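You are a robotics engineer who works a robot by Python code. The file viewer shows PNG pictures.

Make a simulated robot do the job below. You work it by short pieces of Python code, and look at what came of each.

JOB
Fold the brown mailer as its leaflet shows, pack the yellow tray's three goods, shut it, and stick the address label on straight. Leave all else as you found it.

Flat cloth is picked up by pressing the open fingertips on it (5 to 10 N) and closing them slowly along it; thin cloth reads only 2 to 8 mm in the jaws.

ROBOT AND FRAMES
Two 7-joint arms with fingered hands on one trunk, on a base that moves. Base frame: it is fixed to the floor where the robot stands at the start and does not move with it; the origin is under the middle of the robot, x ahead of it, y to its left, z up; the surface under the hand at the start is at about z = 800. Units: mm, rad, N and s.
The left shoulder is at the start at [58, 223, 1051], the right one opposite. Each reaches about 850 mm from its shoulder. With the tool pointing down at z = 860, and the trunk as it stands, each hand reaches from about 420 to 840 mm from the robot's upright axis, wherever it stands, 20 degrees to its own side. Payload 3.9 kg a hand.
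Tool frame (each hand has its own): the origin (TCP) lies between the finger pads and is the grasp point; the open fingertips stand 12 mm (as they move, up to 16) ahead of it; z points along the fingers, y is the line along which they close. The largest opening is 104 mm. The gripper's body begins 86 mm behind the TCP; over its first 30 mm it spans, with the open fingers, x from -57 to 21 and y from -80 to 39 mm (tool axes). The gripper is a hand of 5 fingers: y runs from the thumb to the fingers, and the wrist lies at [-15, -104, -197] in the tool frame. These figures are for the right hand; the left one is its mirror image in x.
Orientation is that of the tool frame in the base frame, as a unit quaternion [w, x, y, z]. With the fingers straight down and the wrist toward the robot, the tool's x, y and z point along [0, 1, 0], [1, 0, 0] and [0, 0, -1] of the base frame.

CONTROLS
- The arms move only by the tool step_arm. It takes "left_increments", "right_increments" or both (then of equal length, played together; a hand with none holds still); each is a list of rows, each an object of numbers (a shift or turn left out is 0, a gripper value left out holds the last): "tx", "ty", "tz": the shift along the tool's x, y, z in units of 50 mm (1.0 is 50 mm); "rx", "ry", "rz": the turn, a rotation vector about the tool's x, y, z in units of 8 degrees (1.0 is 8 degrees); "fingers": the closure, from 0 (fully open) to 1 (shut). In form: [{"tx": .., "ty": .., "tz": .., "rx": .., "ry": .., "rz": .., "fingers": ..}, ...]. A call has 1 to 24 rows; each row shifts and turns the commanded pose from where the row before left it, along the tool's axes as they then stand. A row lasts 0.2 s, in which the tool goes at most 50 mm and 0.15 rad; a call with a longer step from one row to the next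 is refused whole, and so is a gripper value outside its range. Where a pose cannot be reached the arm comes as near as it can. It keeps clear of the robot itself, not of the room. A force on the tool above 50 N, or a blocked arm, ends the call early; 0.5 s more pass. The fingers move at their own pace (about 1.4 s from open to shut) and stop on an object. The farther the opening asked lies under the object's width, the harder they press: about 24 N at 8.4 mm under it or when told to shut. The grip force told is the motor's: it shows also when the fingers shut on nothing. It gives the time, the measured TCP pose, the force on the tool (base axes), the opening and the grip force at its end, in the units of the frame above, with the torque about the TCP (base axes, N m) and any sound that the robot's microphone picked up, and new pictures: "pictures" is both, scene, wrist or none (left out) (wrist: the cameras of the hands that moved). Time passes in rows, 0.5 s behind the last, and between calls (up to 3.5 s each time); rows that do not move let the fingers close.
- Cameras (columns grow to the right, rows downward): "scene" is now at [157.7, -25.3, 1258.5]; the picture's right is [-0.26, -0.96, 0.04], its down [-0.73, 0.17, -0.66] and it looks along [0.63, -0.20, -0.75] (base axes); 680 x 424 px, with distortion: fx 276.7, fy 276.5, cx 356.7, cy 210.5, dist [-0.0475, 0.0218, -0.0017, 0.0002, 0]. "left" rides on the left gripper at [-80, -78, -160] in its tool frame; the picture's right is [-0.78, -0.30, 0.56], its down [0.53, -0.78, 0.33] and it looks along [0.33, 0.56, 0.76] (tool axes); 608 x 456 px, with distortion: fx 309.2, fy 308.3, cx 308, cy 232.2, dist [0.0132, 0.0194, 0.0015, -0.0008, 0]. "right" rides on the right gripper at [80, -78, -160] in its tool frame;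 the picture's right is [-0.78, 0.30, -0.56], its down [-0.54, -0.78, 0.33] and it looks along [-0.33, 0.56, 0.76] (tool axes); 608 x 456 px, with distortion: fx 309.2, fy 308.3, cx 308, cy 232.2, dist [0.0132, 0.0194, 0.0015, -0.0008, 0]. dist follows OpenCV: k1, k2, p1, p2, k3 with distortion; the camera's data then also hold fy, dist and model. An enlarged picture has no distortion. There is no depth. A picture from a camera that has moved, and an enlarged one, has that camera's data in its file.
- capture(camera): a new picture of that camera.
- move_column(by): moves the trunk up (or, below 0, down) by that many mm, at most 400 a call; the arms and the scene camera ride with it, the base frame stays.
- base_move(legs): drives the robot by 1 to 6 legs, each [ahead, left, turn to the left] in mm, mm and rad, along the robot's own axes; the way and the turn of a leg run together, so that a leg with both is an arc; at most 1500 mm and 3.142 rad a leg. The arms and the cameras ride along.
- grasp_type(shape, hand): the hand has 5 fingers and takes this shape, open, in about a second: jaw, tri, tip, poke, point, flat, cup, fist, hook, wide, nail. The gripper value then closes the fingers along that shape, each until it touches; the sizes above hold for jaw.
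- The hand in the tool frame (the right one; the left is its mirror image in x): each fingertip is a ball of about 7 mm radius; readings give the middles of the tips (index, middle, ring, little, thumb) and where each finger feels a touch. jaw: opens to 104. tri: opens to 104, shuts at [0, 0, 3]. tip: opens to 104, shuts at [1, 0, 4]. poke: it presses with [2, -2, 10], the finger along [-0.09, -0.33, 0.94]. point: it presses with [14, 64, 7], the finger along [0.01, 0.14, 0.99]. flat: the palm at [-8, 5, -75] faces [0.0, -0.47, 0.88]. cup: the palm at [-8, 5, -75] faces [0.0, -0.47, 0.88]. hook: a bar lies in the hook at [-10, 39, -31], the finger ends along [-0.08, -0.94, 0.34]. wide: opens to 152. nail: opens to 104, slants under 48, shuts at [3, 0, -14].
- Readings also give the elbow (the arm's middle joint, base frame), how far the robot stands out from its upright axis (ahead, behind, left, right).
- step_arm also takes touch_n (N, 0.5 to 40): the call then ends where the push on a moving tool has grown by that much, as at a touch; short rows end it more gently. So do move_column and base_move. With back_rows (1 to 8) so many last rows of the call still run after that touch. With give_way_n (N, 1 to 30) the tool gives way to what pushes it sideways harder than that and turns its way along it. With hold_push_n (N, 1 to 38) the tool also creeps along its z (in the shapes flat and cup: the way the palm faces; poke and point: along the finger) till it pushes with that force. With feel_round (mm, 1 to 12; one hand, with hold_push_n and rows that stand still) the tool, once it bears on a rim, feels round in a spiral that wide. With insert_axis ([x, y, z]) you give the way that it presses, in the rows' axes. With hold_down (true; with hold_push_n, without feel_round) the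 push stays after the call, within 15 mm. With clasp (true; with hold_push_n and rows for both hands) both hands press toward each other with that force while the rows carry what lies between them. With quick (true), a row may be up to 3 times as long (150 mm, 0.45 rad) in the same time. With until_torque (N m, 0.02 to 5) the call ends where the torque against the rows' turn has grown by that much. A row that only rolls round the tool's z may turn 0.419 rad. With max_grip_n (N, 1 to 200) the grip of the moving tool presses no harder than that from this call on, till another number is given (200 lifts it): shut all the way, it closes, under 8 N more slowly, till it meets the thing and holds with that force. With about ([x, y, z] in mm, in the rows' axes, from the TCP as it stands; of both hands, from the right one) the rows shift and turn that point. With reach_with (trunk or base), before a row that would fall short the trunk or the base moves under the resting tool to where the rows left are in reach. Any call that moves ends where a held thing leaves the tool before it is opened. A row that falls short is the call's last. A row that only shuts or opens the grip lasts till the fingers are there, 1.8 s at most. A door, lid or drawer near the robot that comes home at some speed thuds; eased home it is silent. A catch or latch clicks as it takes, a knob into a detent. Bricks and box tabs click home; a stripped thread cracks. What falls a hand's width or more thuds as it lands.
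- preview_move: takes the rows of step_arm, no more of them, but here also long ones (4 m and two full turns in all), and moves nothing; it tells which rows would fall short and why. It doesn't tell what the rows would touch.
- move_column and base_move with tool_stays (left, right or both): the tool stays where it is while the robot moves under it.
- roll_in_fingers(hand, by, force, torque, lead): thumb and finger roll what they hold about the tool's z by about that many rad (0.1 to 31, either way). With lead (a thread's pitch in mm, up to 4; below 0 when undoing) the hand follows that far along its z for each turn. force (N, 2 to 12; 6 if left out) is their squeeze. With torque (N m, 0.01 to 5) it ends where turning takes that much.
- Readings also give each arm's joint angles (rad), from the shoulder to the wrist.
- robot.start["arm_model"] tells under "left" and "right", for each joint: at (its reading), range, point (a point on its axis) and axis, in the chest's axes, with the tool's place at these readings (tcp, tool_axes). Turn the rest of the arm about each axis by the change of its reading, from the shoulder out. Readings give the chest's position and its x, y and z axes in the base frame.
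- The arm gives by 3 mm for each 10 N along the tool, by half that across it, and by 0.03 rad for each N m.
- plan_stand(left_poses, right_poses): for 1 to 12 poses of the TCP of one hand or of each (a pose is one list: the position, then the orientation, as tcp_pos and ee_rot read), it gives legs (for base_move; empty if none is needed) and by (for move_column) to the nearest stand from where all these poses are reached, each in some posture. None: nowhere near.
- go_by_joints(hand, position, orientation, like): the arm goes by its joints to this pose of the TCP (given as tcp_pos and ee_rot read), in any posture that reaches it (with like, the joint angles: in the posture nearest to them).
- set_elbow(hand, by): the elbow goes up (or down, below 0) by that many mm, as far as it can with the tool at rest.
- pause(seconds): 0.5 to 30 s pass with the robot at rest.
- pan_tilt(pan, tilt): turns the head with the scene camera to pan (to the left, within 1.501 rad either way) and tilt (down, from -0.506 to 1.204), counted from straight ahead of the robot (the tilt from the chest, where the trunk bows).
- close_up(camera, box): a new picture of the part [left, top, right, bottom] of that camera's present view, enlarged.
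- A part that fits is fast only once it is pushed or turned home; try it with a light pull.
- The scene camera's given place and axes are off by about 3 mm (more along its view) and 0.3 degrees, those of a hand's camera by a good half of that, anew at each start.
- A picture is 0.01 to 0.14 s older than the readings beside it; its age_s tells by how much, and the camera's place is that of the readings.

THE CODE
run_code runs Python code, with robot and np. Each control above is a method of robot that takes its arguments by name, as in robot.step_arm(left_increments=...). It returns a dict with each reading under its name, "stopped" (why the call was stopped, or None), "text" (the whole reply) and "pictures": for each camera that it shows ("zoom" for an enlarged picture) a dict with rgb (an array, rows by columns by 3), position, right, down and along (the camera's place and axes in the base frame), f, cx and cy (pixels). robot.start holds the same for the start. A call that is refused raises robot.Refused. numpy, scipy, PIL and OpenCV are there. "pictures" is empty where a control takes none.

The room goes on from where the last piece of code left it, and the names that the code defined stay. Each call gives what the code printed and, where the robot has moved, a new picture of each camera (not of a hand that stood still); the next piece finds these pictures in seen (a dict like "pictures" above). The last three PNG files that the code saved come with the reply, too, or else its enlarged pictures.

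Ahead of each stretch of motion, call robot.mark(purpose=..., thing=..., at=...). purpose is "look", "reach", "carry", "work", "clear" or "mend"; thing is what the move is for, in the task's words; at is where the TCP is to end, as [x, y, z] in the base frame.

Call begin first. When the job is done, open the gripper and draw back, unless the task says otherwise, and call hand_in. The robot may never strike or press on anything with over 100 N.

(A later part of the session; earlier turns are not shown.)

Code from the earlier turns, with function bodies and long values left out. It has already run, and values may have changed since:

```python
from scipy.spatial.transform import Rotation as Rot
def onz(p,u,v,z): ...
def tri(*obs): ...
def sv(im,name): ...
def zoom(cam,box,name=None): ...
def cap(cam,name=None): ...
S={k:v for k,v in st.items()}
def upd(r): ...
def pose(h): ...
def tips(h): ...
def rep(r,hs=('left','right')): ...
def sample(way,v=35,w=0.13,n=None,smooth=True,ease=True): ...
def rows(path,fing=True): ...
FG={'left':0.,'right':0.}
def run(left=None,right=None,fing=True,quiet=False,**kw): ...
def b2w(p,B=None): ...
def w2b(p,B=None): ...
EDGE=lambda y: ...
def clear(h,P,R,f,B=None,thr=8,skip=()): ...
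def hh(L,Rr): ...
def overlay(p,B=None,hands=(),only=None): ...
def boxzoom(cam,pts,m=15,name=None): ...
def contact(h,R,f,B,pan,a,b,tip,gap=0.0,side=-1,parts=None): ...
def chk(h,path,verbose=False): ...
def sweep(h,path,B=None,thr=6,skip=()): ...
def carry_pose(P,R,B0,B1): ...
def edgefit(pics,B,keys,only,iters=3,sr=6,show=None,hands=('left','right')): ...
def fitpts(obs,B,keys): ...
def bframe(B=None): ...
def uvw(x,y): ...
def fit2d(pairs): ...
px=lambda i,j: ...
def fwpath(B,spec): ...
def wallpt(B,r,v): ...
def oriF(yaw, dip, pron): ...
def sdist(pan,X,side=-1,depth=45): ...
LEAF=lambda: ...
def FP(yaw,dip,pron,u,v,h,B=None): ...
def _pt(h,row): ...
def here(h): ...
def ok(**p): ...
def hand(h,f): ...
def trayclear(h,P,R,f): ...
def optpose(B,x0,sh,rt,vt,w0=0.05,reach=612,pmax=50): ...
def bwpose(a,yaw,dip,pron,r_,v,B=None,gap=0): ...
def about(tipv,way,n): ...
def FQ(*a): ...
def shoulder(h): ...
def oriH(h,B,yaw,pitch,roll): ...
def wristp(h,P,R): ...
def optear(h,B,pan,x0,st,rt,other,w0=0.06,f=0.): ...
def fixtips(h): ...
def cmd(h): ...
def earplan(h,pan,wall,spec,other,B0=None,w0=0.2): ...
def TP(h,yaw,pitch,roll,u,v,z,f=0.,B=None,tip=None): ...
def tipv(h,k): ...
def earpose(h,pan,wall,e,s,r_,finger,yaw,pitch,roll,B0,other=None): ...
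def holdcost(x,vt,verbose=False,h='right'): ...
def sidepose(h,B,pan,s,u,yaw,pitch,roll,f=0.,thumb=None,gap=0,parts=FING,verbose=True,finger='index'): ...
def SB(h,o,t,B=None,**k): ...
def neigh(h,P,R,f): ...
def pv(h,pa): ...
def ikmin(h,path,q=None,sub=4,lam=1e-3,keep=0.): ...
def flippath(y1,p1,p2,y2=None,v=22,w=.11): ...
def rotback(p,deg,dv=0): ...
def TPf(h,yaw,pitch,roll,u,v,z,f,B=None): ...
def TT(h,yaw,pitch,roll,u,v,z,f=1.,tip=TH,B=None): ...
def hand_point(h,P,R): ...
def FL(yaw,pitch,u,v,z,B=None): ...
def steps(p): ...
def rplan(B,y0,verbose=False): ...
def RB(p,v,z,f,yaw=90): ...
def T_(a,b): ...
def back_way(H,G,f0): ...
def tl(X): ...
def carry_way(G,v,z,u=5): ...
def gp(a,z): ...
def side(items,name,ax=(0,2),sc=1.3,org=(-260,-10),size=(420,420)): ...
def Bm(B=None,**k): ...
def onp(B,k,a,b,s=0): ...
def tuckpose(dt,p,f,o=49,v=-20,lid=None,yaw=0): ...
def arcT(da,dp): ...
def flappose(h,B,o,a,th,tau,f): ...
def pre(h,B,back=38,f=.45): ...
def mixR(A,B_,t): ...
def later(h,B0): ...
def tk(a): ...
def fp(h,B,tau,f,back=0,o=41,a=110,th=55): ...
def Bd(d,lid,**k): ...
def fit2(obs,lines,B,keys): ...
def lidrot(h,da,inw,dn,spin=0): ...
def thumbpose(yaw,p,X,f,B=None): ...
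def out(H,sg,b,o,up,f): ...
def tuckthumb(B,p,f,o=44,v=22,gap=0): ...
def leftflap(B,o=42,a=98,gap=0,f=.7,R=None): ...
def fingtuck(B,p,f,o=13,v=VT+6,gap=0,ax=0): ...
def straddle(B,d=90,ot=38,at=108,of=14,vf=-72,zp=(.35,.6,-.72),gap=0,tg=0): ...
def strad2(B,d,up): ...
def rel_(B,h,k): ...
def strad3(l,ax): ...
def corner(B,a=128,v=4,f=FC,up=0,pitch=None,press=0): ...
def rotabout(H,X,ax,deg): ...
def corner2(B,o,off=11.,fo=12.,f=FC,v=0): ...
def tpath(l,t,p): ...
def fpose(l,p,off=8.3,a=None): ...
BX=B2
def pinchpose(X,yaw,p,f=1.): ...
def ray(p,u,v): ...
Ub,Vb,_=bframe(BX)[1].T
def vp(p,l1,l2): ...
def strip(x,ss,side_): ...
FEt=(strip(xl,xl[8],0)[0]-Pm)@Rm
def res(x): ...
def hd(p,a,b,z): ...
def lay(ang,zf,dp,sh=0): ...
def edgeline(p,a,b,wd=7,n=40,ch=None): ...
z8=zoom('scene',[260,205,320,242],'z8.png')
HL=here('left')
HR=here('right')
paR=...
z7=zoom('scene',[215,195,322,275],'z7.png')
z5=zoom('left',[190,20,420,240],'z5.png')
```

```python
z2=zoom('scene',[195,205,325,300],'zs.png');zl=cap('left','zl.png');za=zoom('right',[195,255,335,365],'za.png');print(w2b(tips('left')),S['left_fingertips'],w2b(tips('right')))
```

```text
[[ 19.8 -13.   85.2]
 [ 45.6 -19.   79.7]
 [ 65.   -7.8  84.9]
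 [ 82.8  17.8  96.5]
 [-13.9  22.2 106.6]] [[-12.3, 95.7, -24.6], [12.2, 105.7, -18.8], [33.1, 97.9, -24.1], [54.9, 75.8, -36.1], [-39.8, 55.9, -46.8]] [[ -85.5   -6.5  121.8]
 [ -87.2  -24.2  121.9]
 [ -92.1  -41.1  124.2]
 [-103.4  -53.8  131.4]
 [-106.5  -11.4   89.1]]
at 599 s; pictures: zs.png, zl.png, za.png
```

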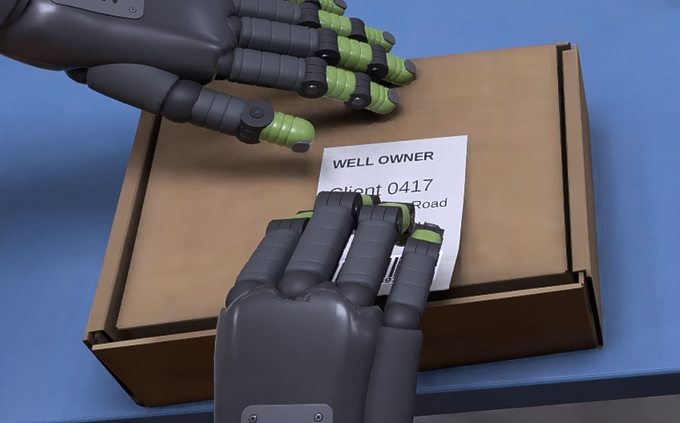

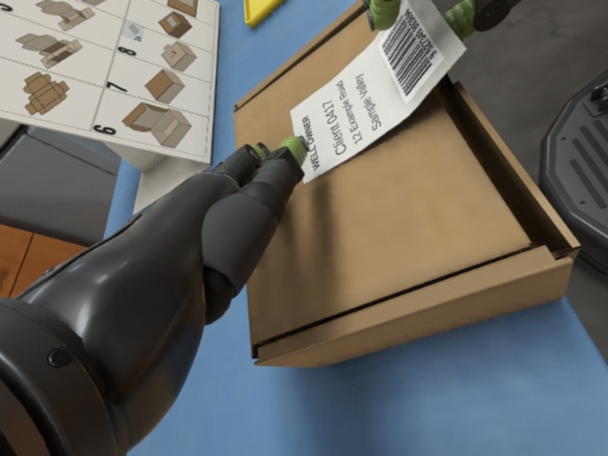

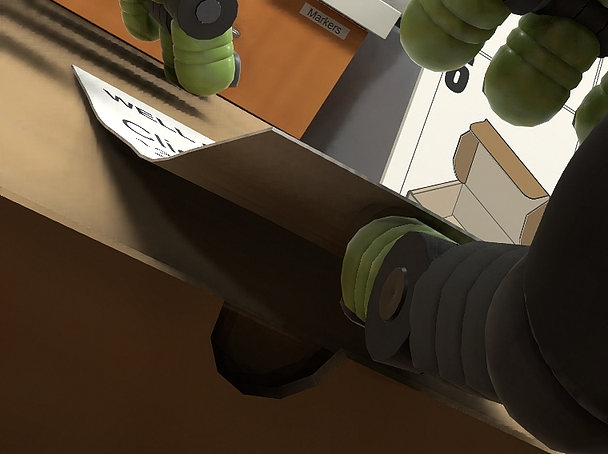

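```python
obs=[(z2,'front',72.5,-115.5,0,88,345),(z2,'front',72.5,115.5,0,584,286),(z2,'front',0,-117,-1.3,145,408),(z2,'front',0,117,-1.3,595,348),(z2,'back',73,-115.5,0,568,45),(z2,'lid',150,107.5,0,118,328),(z2,'lid',150,-107.5,0,566,271),
(zl,'back',73,115.5,0,253,357),(zl,'back',73,-115.5,0,234,110),(zl,'lid',150,107.5,0,530,241)]
B2=fit2(obs,[],BX,['x','y','th','front','back','lid']);print(BX['c'],BX['th'])
sv(overlay(z2,B2,only=['lid','front','sl','sr']),'zs.png');sv(overlay(zl,B2,only=['lid','front','sl','sr','ol']),'zl.png')
```

```text
{'x': 477.8, 'y': 50.0, 'th': 5.6, 'front': 86.0, 'back': 88.8, 'lid': 91.8} res [ 1.6  0.8 -0.4 -0.5  0.8 -0.1  2.6  0.2  1.6 -0.3 -1.8 -0.4  0.2  0.1 -0.2  2.3 -0.2 -0.9  1.2  2.4]
[496.   52.3] 4.379603965500117
at 599 s; pictures: zs.png, zl.png
```

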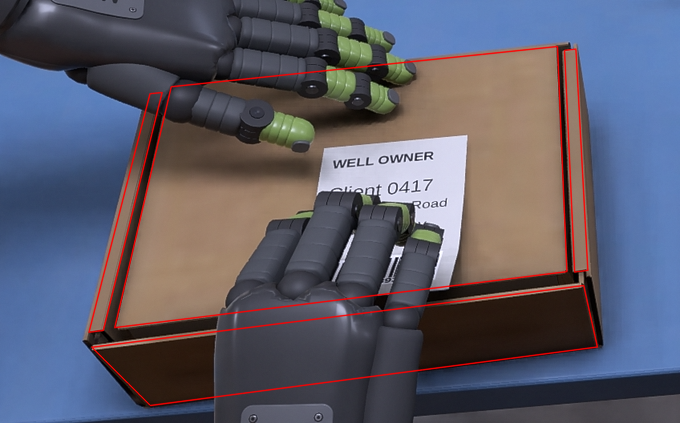

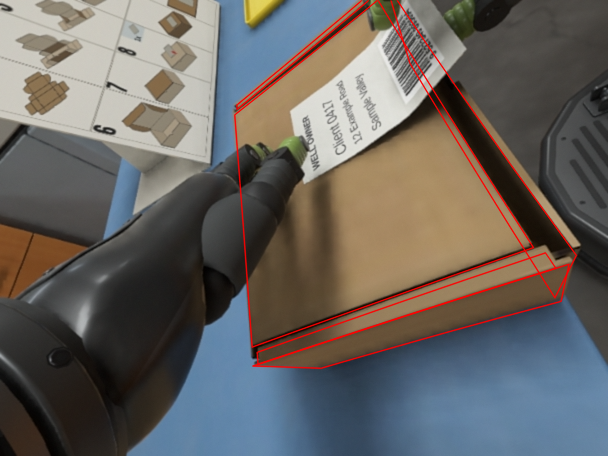

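```python
BX=B2;Ub,Vb,_=bframe(BX)[1].T
HR=here('right');HL=here('left');Pm,Rm=pose('right');off=HR[0]-Pm
R1=Rot.from_euler('Z',1.4,degrees=True).as_matrix()@Rot.from_rotvec(-Vb*np.radians(2)).as_matrix()@HR[1]
FE2=FEt+[0,-11,0]
Hv=(b2w([57.5,-20,75+24])-R1@FE2+off,R1,HR[2]);print(w2b(HR[0]),w2b(Hv[0]))
wR=[HR,(HR[0]+[2,0,22],HR[1],HR[2]),(HR[0]+Ub*12+[0,0,58],mixR(HR[1],R1,.5),HR[2]),(Hv[0]-Ub*22+[0,0,5],R1,HR[2]),Hv]
paR=sample(wR,v=16);n=len(paR)-1
Lh=FL(92,8,40,52,112)
paL=sample([(HL[0],HL[1],0),(HL[0]+[0,3,12],HL[1],0),(HL[0]*.4+Lh[0]*.6+[0,0,6],mixR(HL[1],Lh[1],.6),0),Lh],n=6,ease=False);paL+=[Lh]*(n-6)
print(n,[hh((*a[:2],-1),b)[0] for a,b in zip(paL,paR)],clear('left',*Lh[:2],-1,BX,30))
robot.mark(purpose='mend',thing='address label',at=Hv[0].round().tolist())
if ok(left=paL,right=paR):
    r=robot.step_arm(left_increments=rows(paL,False),right_increments=rows(paR,False));upd(r);rep(r)
z3=zoom('right',[130,250,330,430],'z3.png');z5=zoom('left',[170,0,370,200],'z5.png');z7=zoom('scene',[230,195,322,260],'z7.png')
```

```text
[-80.7 -12.  109. ] [-11.2 -18.7 182.8]
9 [66, 67, 72, 83, 95, 102, 103, 98, 90, 86] {}
t 602.3 stopped: None
left [497.2 206.4 878.5] F [-0.5, -0.7, 0.1] M [0.01, 0.03, 0.02] w 96.2 q [1.37, 1.0, -1.62, 1.1, 2.39, -1.26, -1.66]
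right [468.6  30.3 983.6] F [0.2, 0.1, -0.4] M [-0.02, -0.02, -0.02] w 21.1 q [0.77, -0.19, -1.49, 1.52, 2.14, 1.58, -1.73]
  | right_touch: [-, -, -, -, [0.2, -18.9, 10.1]]
  | left joints allow a turn about the tool's z of: [1.571, -1.047]
  | right joints allow a turn about the tool's z of: [0.175, -1.047]
at 602 s; pictures: scene, right, left, z3.png, z5.png, z7.png
```

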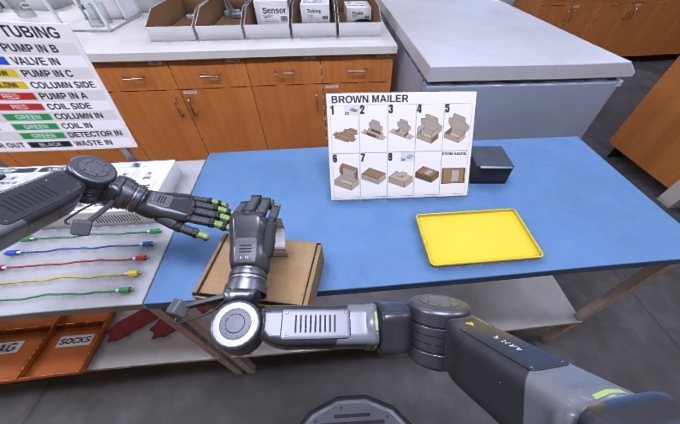

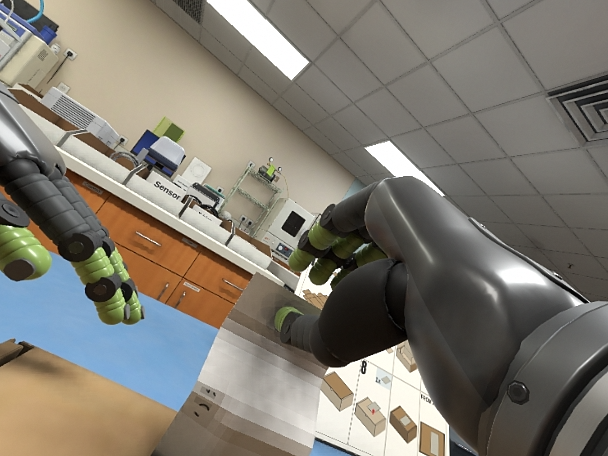

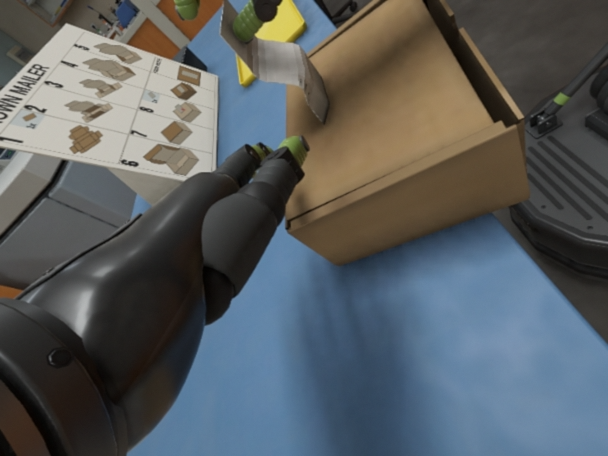

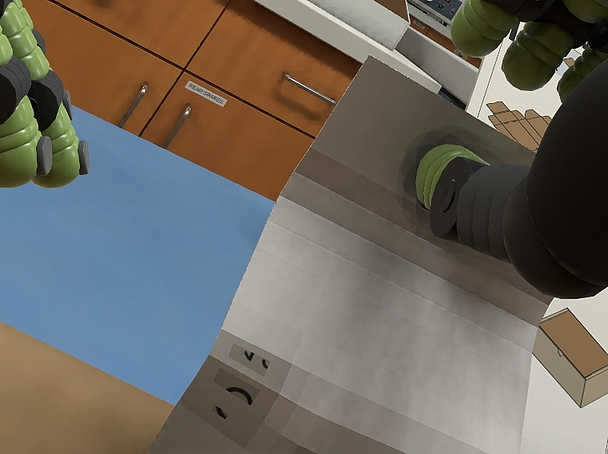

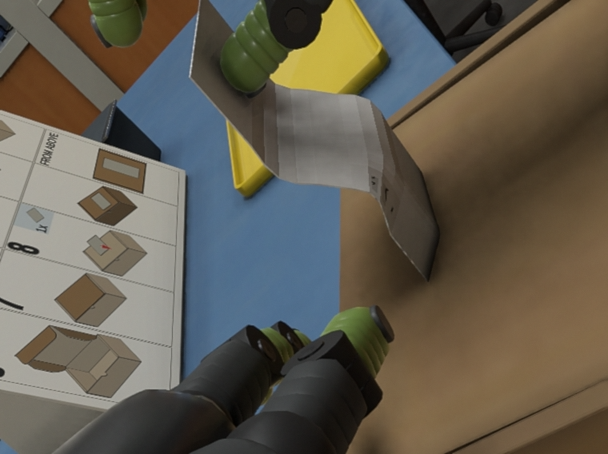

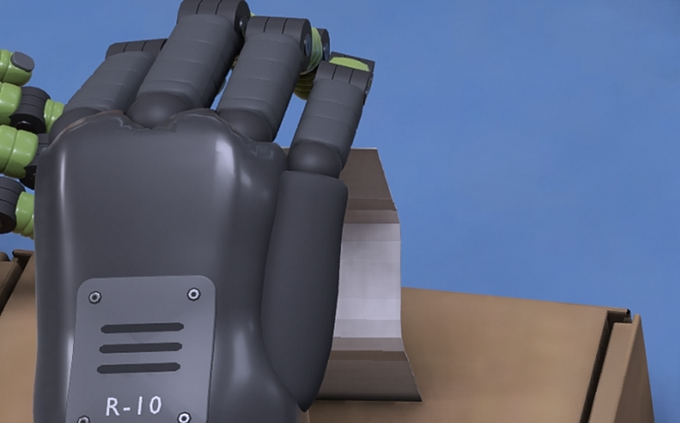

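```python
z2=zoom('scene',[180,205,340,320],'zs.png');zl=cap('left');z4=zoom('left',[265,0,545,280],'zl.png');zr=cap('right')
```

```text
at 602 s; pictures: zs.png, zl.png
```

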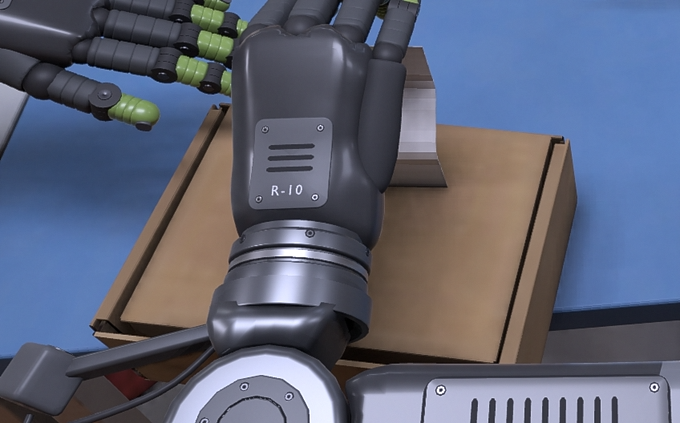

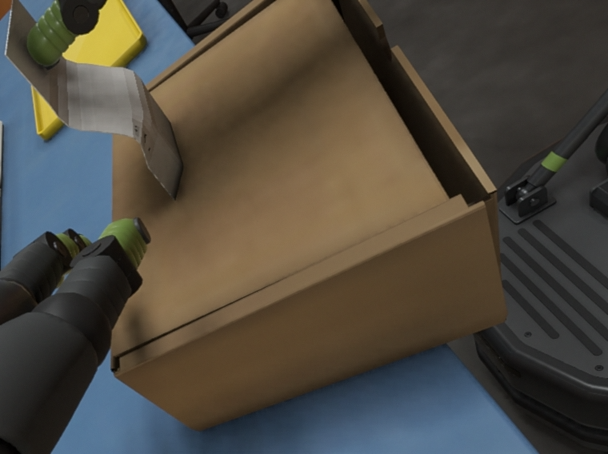

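```python
obs=[(z2,'front',72.5,-115.5,0,96,335),(z2,'back',73,-115.5,0,562,139),(z2,'back',73,115.5,0,222,104),(z2,'lid',150,107.5,0,121,319),
(z4,'back',73,115.5,0,116,366),(z4,'lid',150,107.5,0,447,196),(z4,'front',72.5,-115.5,0,493,192),(z4,'floor',-76.5,119,0,506,320),(z4,'floor',76.5,119,0,198,431)]
B0=Bm(th=-6);B0['c']=np.array([440,40.]);B2=fit2(obs,[(z2,'lid',(0,-107.5),(150,-107.5),0,500,350)],B0,['x','y','th','lid'])
sv(overlay(z2,B2,only=['lid','front','sl','sr','floor']),'zs.png');sv(overlay(z4,B2,only=['lid','front','sl','sr','ol']),'zl.png')
print([b2w([u,v,0],B2).round().tolist() for u,v in[(-77,119),(-77,-119),(77,-119),(77,119)]],EDGE(np.array([160,40,-80])))
FRc=tri((z2,447,187),(z4,183,165));print(FRc,w2b(FRc[0],B2),w2b(np.ravel(onz(z4,174,199,875)),B2),w2b(np.ravel(onz(z2,447,187,875)),B2),w2b(tips('right')[4],B2))
```

```text
{'x': 417.9, 'y': 41.4, 'th': -9.1, 'lid': 91.2} res [ 0.8  0.5  3.1  0.6 -0.3  1.8 -0.8  1.  -1.5  2.6  1.3 -0.8 -0.2  0.8 -0.6  1.  -0.5  1.  -0.7]
[[361.0, 171.0, 800.0], [323.0, -64.0, 800.0], [475.0, -88.0, 800.0], [513.0, 147.0, 800.0]] [385.9 391.  396.1]
(array([453.1,  -7. , 853.7]), np.float64(4.041431083881751)) [ 42.5 -42.2  53.2] [35.3 21.2 74.5] [ 34.1 -49.2  74.5] [ 44.4  -3.7 163.6]
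at 602 s; pictures: zs.png, zl.png
```

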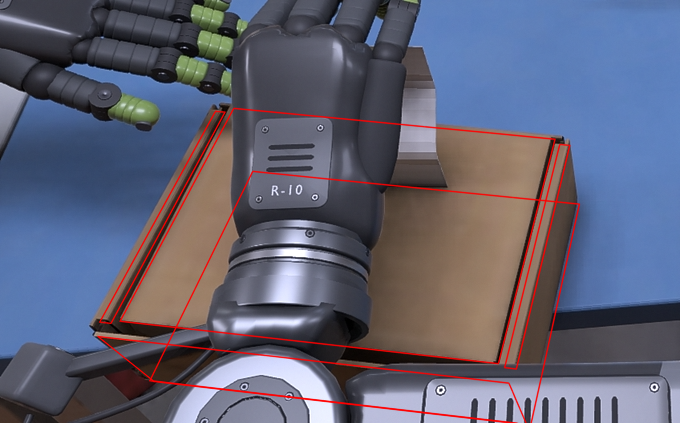

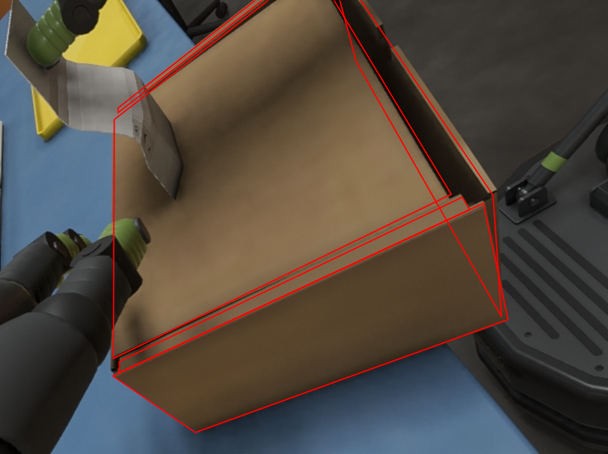

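```python
BX=B2;Ub,Vb,_=bframe(BX)[1].T
z5=zoom('left',[285,45,365,135],'z5.png');z7=zoom('scene',[262,210,316,270],'z7.png');z3=zoom('right',[130,330,330,456],'z3.png')
```

```text
at 602 s; pictures: z5.png, z7.png, z3.png
```

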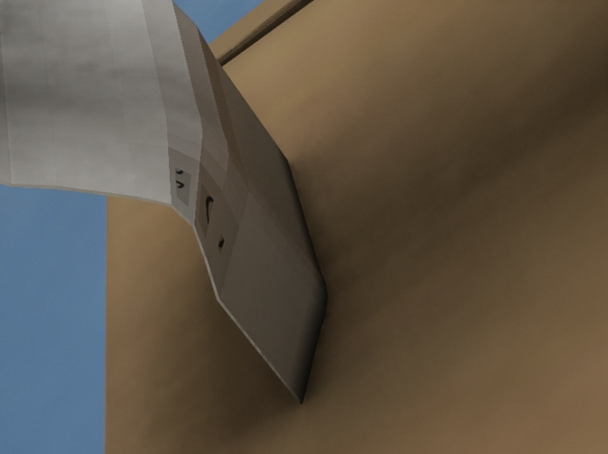

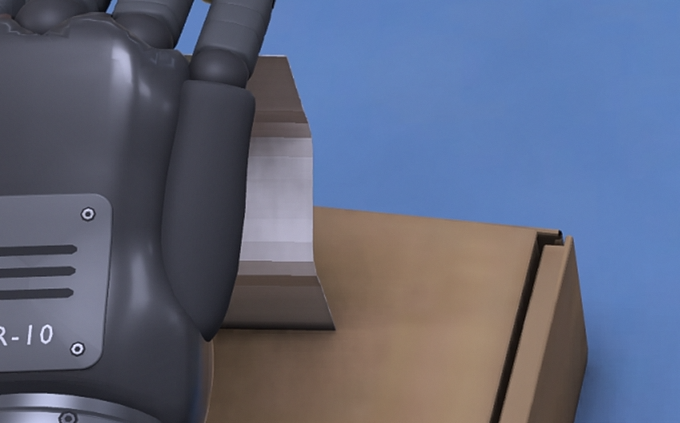

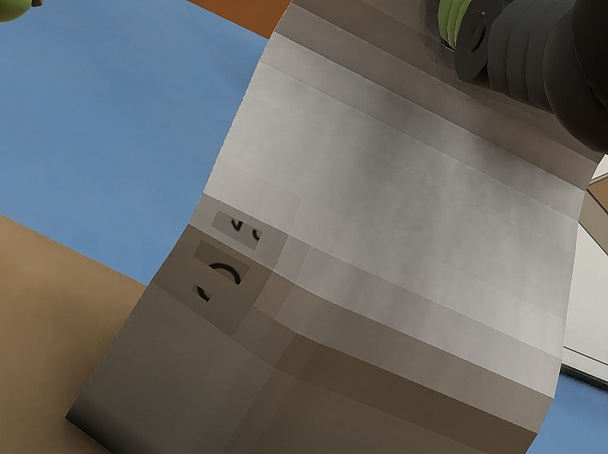

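```python
print(tri((z3,66,417),(z5,301,403)),tri((z7,335,330),(z5,290,163)))
E1=tri((z3,66,417),(z5,301,403))[0];E2=tri((z7,335,330),(z5,290,163))[0];print(w2b(E1),w2b(E2),np.linalg.norm(E1-E2))
HL=here('left');HR=here('right')
YF=92+9.1+5.6-12   # left hand's yaw against the box while pressing
Lp0=FL(YF,8,28,55,100);Lp=FL(YF,8,28,55,76)
paL=sample([(HL[0],HL[1],0),(HL[0]*.5+Lp0[0]*.5+[0,6,2],mixR(HL[1],Lp0[1],.5),0),Lp0],v=20)+[FL(YF,8,28,55,z_) for z_ in(90,83,79,76)]
print([hh((*a[:2],-1),HR)[0] for a in paL],clear('left',*Lp[:2],-1,BX,15))
Bend=Bm(th=5.);Bend['c']=np.array([492,48.])
print(robot.preview_move(left_increments=rows(paL+[FL(YF,8,28,55,76,Bend)],False))['text'][:300],ikmin('left',paL+[FL(YF,8,28,55,76,Bend)])[[-2,-1]].round(1))
```

```text
(array([455.5,  61.2, 876.6]), np.float64(0.03465499735401996)) (array([441.9, -13. , 875.5]), np.float64(0.888483763264984))
[33.9 25.5 76.1] [ 32.3 -49.9  75. ] 75.38759378355573
[85, 84, 79, 72, 68, 75, 80, 83, 85] {'back': (2.9, 'little'), 'lid': (-6.3, 'middle'), 'dl': (14.4, 'thumb'), 'ol': (13.9, 'thumb'), 'sl': (13.2, 'thumb'), 'il': (13.3, 'thumb')}
every row is in reach
left fingertips at the last pose, as now bent (base frame): [[493.0, 115.0, 880.0], [517.0, 104.0, 876.0], [538.0, 113.0, 880.0], [560.0, 137.0, 888.0], [465.0, 158.0, 897.0]] [[ 1.3  0.9 -1.6  1.   2.4 -1.4 -1.9]
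 [ 1.3  0.9 -1.6  0.9  2.4 -1.3 -1.8]]
at 602 s; pictures: scene
```

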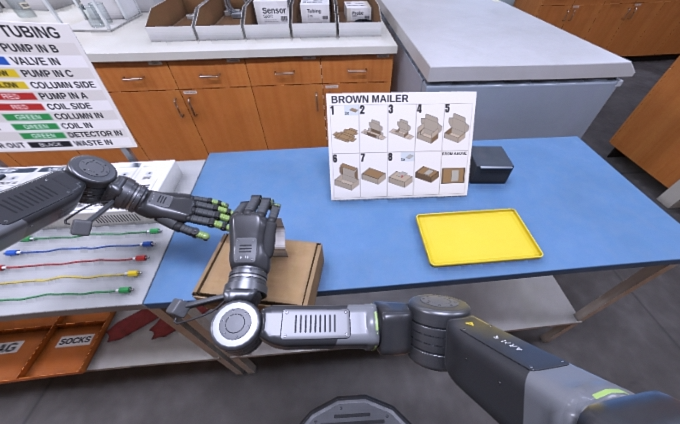

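```python
YF=86
Lp0=FL(YF,8,25,55,100)
paL=sample([(HL[0],HL[1],0),(HL[0]*.5+Lp0[0]*.5+[0,6,2],mixR(HL[1],Lp0[1],.5),0),Lp0],v=20)+[FL(YF,8,25,55,z_) for z_ in(90,83,79,76)]
robot.mark(purpose='mend',thing='brown mailer (back from the table edge)',at=paL[-1][0].round().tolist())
r=run(left=paL,fing=False)
print(w2b(tips('left')))
z2=zoom('scene',[180,205,340,320]);sv(overlay(z2,BX,only=['lid','front','sl','sr']),'zs.png')
```

```text
t 604.5 stopped: None
left [450.5 192.9 842.3] F [0.9, 1.4, 2.1] M [-0.27, 0.01, 0.04] w 96.2 q [1.3, 1.05, -1.65, 1.22, 2.39, -1.25, -1.78]
right [468.4  30.5 983.8] F [0.6, 0.1, -0.8] M [0.03, 0.01, -0.01] w 23.3 q [0.77, -0.19, -1.49, 1.52, 2.14, 1.58, -1.73]
  | left_touch: [-, [10.7, 106.6, -16.2], [32.7, 96.7, -18.0], -, -]
  | right_touch: [-, -, -, -, [-0.3, -18.0, 8.8]]
  | left joints allow a turn about the tool's z of: [1.571, -1.047]
[[  2.3  63.2  80.6]
 [ 26.7  53.6  79.2]
 [ 46.8  63.5  80.9]
 [ 67.7  89.5  89.2]
 [-28.3 103.8  96.3]]
at 605 s; pictures: scene, left, zs.png
```

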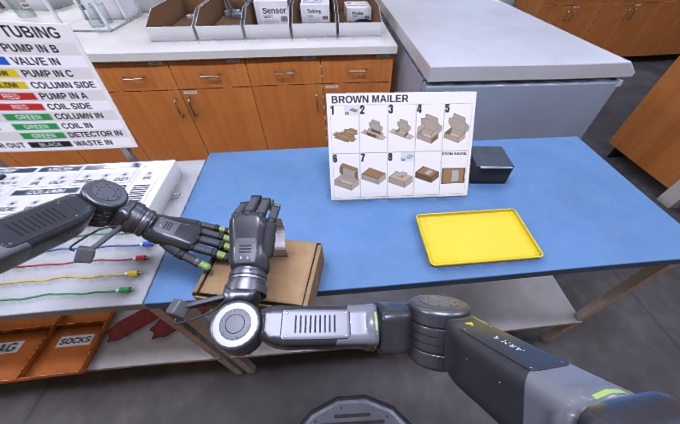

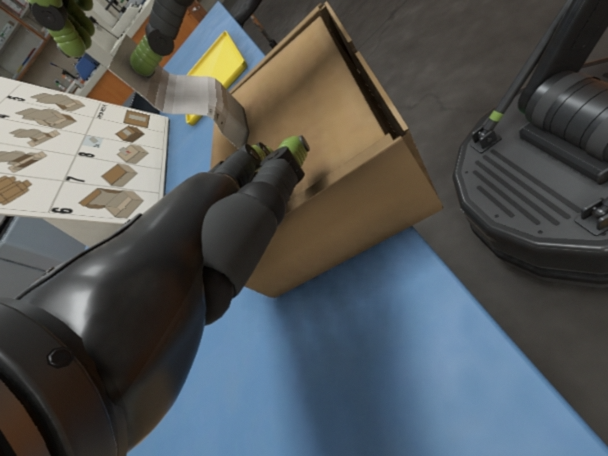

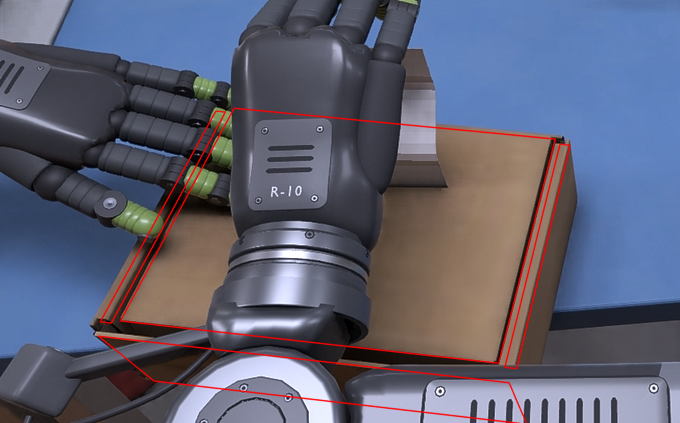

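```python
HL=here('left');HR=here('right');B0=dict(BX)
def Bt(t):
    B=Bm(B0,th=B0['th']+(5-B0['th'])*t);B['c']=B0['c']+(np.array([492,48.])-B0['c'])*t;return B
tt=np.array([0,-18.4,2.7]);Tr0=w2b(HR[0]+HR[1]@tt,B0);print(Tr0)
def rpose(t):
    du=(Tr0[0]-33)*(1-t)+(-62)*t;D=np.hypot(Tr0[0]-33,Tr0[2]-75)*(1-t)+95*t
    X=b2w([33+du,Tr0[1]*(1-t)-8*t,75+np.sqrt(D*D-du*du)],Bt(t));return (X-HR[1]@tt,HR[1],HR[2])
ts=[0,0,.05,.15,.27,.39,.5]
paL=[(HL[0],HL[1],0),FL(YF,8,25,55,72.5,B0)]+[FL(YF,8,25,55,70.5,Bt(t)) for t in ts[1:]]
paR=[HR]+[rpose(t) for t in ts]
print([p[0].round().tolist() for p in paR],rpose(1)[0],hh((*FL(YF,8,25,55,70.5,Bt(1))[:2],-1),rpose(1)))
if ok(left=paL,right=paR):
    r=robot.step_arm(left_increments=rows(paL,False),right_increments=rows(paR,False));upd(r);rep(r)
z2=zoom('scene',[180,195,340,310]);sv(overlay(z2,Bt(.5),only=['lid','front','sl','sr']),'zs.png');z5=zoom('left',[90,20,330,200],'z5.png')
```

```text
[ 45.3  -3.3 165.1]
[[468.0, 31.0, 983.0], [468.0, 31.0, 983.0], [468.0, 31.0, 983.0], [468.0, 32.0, 984.0], [469.0, 34.0, 985.0], [469.0, 36.0, 985.0], [469.0, 38.0, 984.0], [469.0, 39.0, 983.0]] [470.1  37.5 965. ] (91, 'index', 'thumb')
t 607.4 stopped: None
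left [466.4 198.  841.9] F [-4.0, -1.6, 7.9] M [-0.82, -0.22, -0.37] w 0.0 q [1.28, 1.04, -1.62, 1.18, 2.42, -1.2, -1.75]
right [469.2  38.9 981.7] F [0.4, 0.7, 0.2] M [0.0, 0.0, -0.02] w 23.1 q [0.76, -0.22, -1.48, 1.47, 2.13, 1.57, -1.72]
  | left_touch: [[-11.3, 93.7, -17.0], [9.6, 106.3, -15.7], [33.6, 95.5, -16.8], -, -]
  | right_touch: [-, -, -, -, [-0.9, -18.2, 9.0]]
  | left joints allow a turn about the tool's z of: [1.745, -0.873]
  | right joints allow a turn about the tool's z of: [0.0, -1.047]
at 607 s; pictures: scene, right, left, zs.png, z5.png
```

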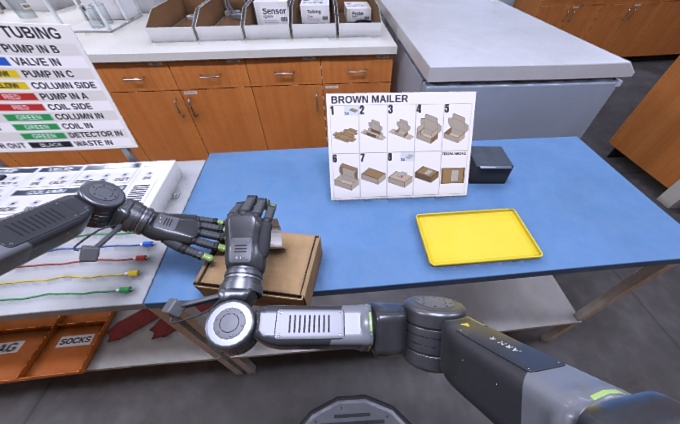

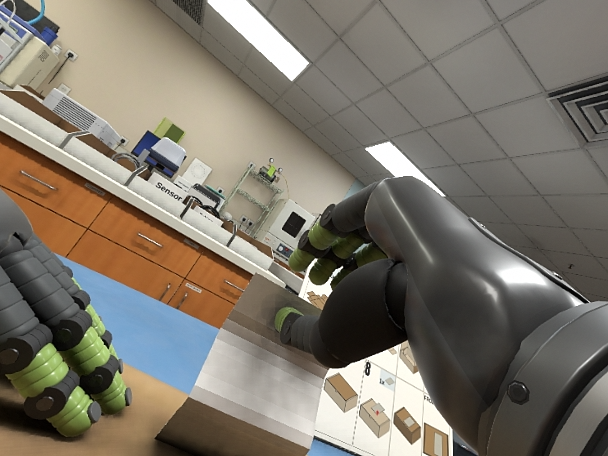

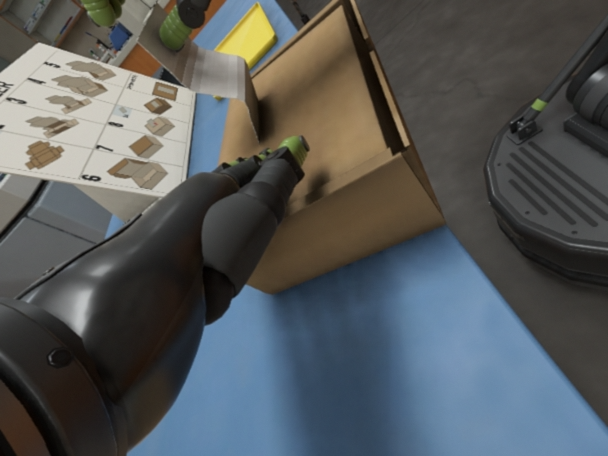

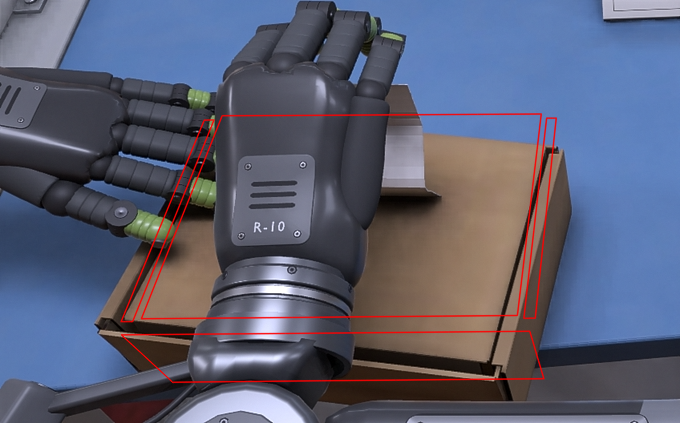

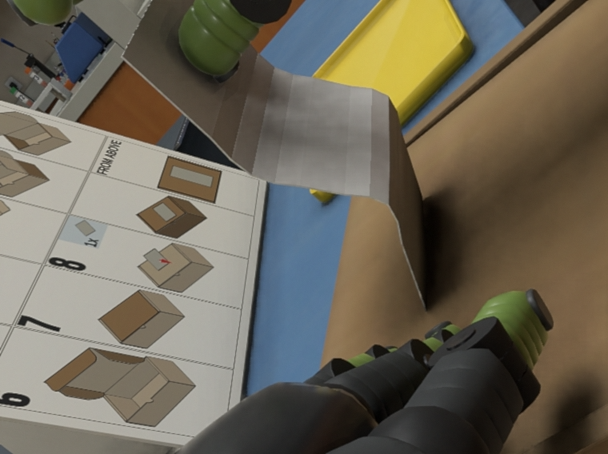

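```python
obs=[(z2,'front',72.5,-115.5,0,100,332),(z2,'back',73,-115.5,0,553,150),(z2,'lid',150,107.5,0,124,318),(z2,'lid',150,-107.5,0,488,364),(z2,'front',72.5,115.5,0,496,380)]
B1=fit2(obs,[],Bt(.3),['x','y','th']);BX=B1
HL=here('left');HR=here('right');Tr1=w2b(HR[0]+HR[1]@tt,B1);print(Tr1,w2b(tips('left'),B1)[:3],w2b(np.ravel(onz(z2,441,197,875.5)),B1))
D=np.array([52,10,0.])
def Bt2(t):
    B=Bm(B1);B['c']=B1['c']+D[:2]*t;return B
def rpose2(t):
    du=(Tr1[0]-33)*(1-t)+(-60)*t;Dd=np.hypot(Tr1[0]-33,Tr1[2]-75)*(1-t)+96*t
    X=b2w([33+du,Tr1[1]*(1-t)-8*t,75+np.sqrt(Dd*Dd-du*du)],Bt2(t));R=Rot.from_euler('Z',-8*t,degrees=True).as_matrix()@HR[1];return (X-R@tt,R,HR[2])
ts=[.08,.22,.38,.54,.7,.86,1]
paL=[(HL[0],HL[1],0)]+[(HL[0]+D*t,HL[1],0) for t in ts];paR=[HR]+[rpose2(t) for t in ts]
print([p[0].round().tolist() for p in paR]);print(ikmin('right',paR)[-1].round(2))
print(ok(left=paL,right=paR))
```

```text
{'x': 440.3, 'y': 48.5, 'th': -9.6} res [-0.8  0.4  3.2 -0.3 -2.2  0.2 -0.6 -1.4  0.4  0. ]
[ 24.   -6.5 164.9] [[ 5.3 60.9 80.3]
 [29.7 53.5 79.3]
 [50.2 67.9 80.4]] [ 31.4 -50.7  75. ]
[[469.0, 38.0, 983.0], [469.0, 39.0, 983.0], [469.0, 42.0, 982.0], [470.0, 44.0, 981.0], [470.0, 47.0, 979.0], [470.0, 49.0, 976.0], [470.0, 52.0, 972.0], [471.0, 54.0, 968.0]]
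[ 0.7 -0.4 -1.5  1.2  2.1  1.6 -1.6]
right hand would fall short: row 7 (row 7: the arm would meet the robot's body; short by 5.0 mm and 0.017 rad; no clear posture reaches the last pose from here; it does with the base 71.0 mm ahead and 71.0 to the left; it does with the tool turned by [0.105, 0.175, 0.157] rad about the base axes; with reach_with the robot looks for a place from which the rows are in reach)
False
at 607 s; pictures: scene
```

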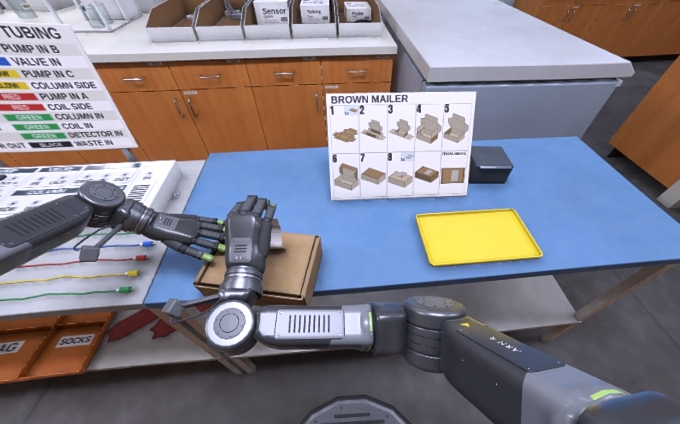

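```python
D=np.array([54,2,0.])
def rpose2(t):
    du=(Tr1[0]-33)*(1-t)+(-60)*t;Dd=np.hypot(Tr1[0]-33,Tr1[2]-75)*(1-t)+96*t
    X=b2w([33+du,Tr1[1]*(1-t)-10*t,75+np.sqrt(Dd*Dd-du*du)],Bt2(t));R=Rot.from_euler('Z',-2*t,degrees=True).as_matrix()@HR[1];return (X-R@tt,R,HR[2])
paL=[(HL[0],HL[1],0)]+[(HL[0]+D*t,HL[1],0) for t in ts];paR=[HR]+[rpose2(t) for t in ts]
if ok(left=paL,right=paR):
    r=robot.step_arm(left_increments=rows(paL,False),right_increments=rows(paR,False));upd(r);rep(r)
z2=zoom('scene',[190,185,350,300]);sv(overlay(z2,Bt2(1),only=['lid','front','sl','sr']),'zs.png');z5=zoom('left',[110,0,350,190],'z5.png');z3=zoom('right',[130,200,400,430],'z3.png')
```

```text
t 609.3 stopped: None
left [520.3 200.2 841.6] F [-2.6, 0.5, 7.4] M [-0.75, -0.2, -0.3] w 0.0 q [1.3, 0.84, -1.62, 0.83, 2.45, -1.33, -1.82]
right [472.   44.5 966.8] F [0.0, 0.1, 0.8] M [0.0, 0.03, 0.02] w 19.3 q [0.75, -0.26, -1.49, 1.38, 2.11, 1.58, -1.67]
  | left_touch: [-, [9.9, 106.8, -15.2], -, -, -]
  | right_touch: [-, -, -, -, [-1.6, -17.0, 9.0]]
  | left joints allow a turn about the tool's z of: [0.524, -1.047]
  | right joints allow a turn about the tool's z of: [0.0, -1.222]
at 610 s; pictures: scene, right, left, zs.png, z5.png, z3.png
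```

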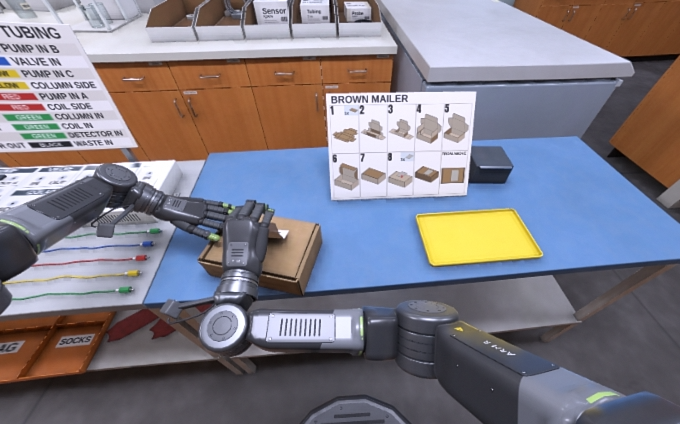

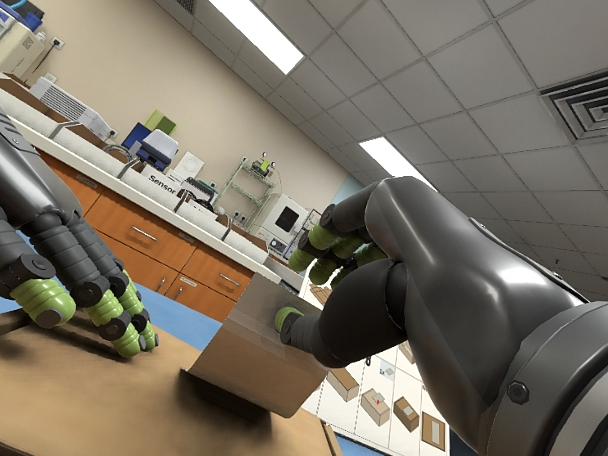

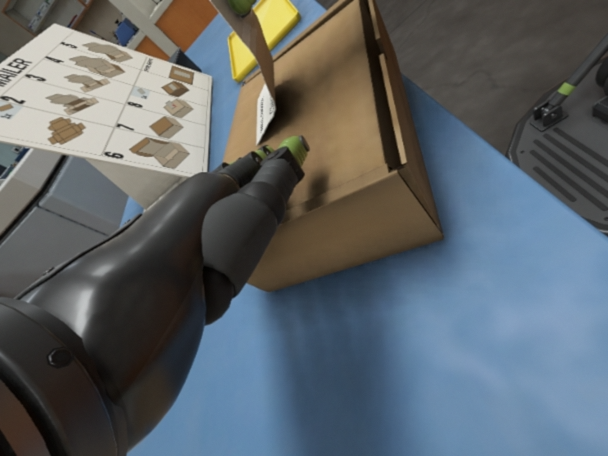

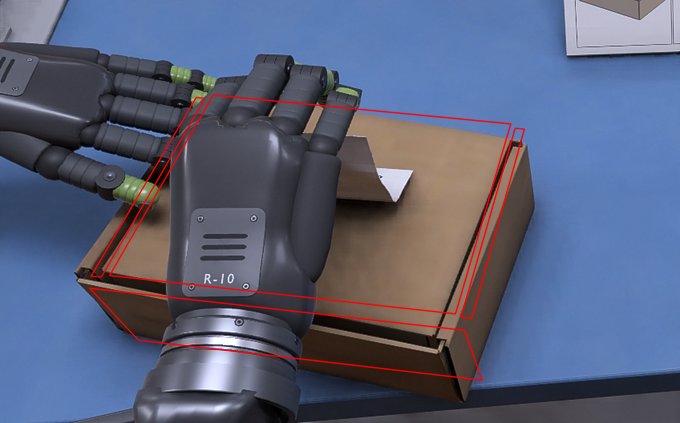

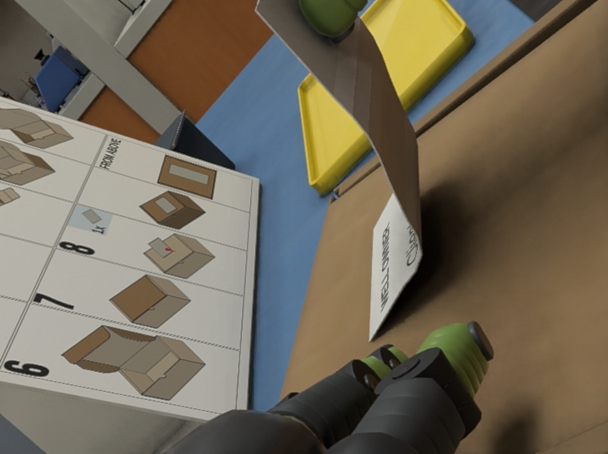

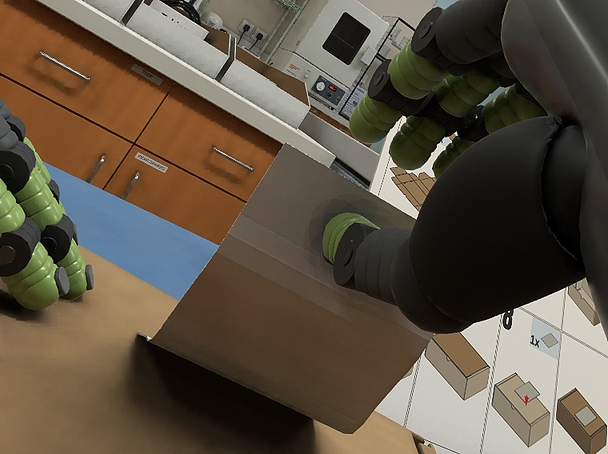

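```python
robot.mark(purpose='mend',thing='address label (stand nearer the box)',at=pose('right')[0].round().tolist())
r=upd(robot.base_move(legs=[[0,170,0]],tool_stays='both'));rep(r);print(S['robot x, y, heading'])
z2=zoom('scene',[255,185,415,300],'zs.png');z5=zoom('left',[150,0,470,310],'z5.png');z3=zoom('right',[130,200,400,430],'z3.png')
```

```text
t 614.6 stopped: None
left [520.5 197.3 842.5] F [-2.5, 1.4, 8.7] M [-0.95, -0.2, -0.22] w 0.0 q [1.34, 0.74, -1.68, 1.21, 2.36, -0.97, -1.48]
right [471.2  41.9 968.6] F [-0.7, -0.2, -0.6] M [0.02, 0.01, 0.01] w 21.2 q [0.73, 0.26, -1.48, 1.93, 2.14, 1.59, -1.71]
  | left_touch: [-, [11.4, 104.3, -13.9], -, -, -]
  | right_touch: [-, -, -, -, [0.8, -17.5, 8.9]]
[5.0, 17.6, 0.007]
at 615 s; pictures: scene, zs.png, z5.png, z3.png
```

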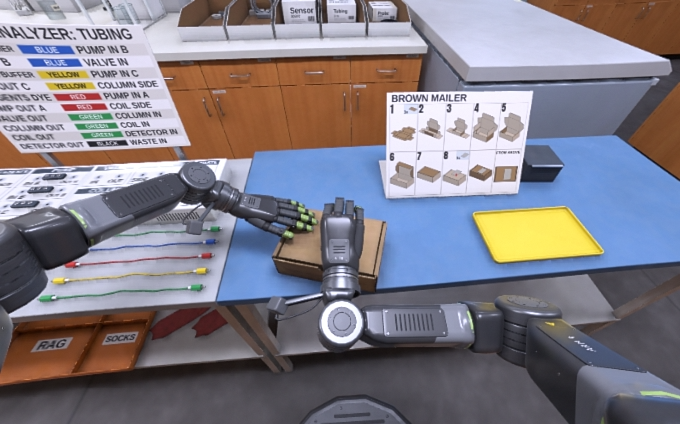

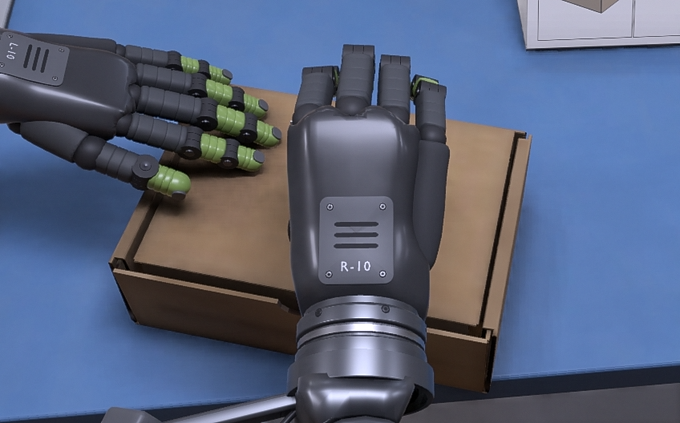

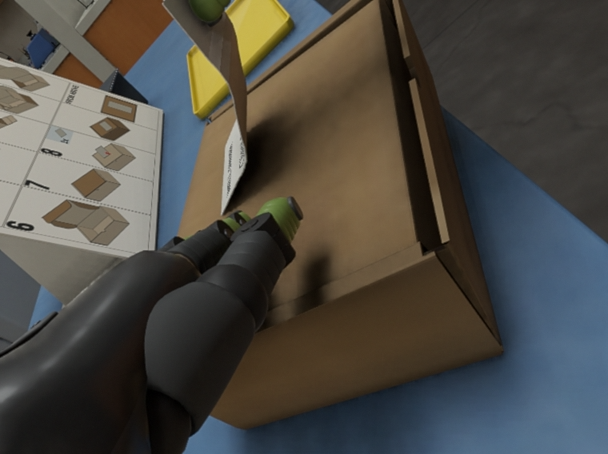

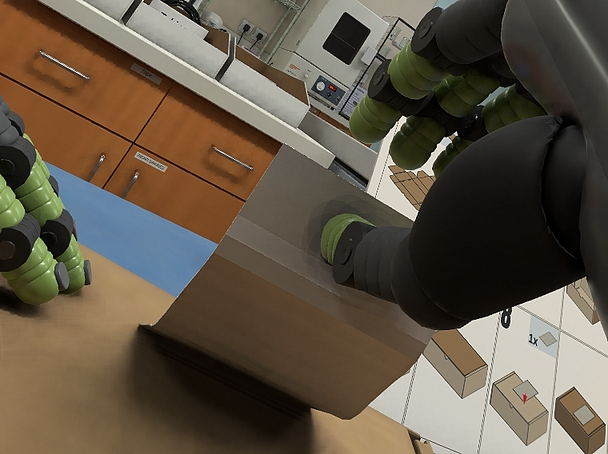

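```python
import inspect
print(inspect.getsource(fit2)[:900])
ps=cap('scene','s.png');pl=cap('left','l.png');pr_=cap('right','r.png')
print(pose('right'),pose('left'),S['right_fingertips'],FG)
```

```text
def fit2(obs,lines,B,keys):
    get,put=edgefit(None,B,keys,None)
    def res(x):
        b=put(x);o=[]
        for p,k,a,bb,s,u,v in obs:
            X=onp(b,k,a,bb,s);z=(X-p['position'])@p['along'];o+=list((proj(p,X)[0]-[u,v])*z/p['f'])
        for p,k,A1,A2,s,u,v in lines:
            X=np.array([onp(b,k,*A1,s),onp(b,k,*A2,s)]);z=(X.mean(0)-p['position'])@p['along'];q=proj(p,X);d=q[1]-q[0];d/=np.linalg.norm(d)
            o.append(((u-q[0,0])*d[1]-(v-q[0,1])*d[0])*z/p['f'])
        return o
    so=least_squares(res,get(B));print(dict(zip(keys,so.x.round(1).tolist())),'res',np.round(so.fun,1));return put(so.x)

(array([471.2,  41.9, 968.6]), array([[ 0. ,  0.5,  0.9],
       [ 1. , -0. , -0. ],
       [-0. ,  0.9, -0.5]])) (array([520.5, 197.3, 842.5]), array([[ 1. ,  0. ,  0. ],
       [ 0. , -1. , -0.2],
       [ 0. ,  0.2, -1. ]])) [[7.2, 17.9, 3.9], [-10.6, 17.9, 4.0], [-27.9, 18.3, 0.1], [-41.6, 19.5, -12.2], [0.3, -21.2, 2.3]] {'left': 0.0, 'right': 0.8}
at 615 s; pictures: s.png, l.png, r.png
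```

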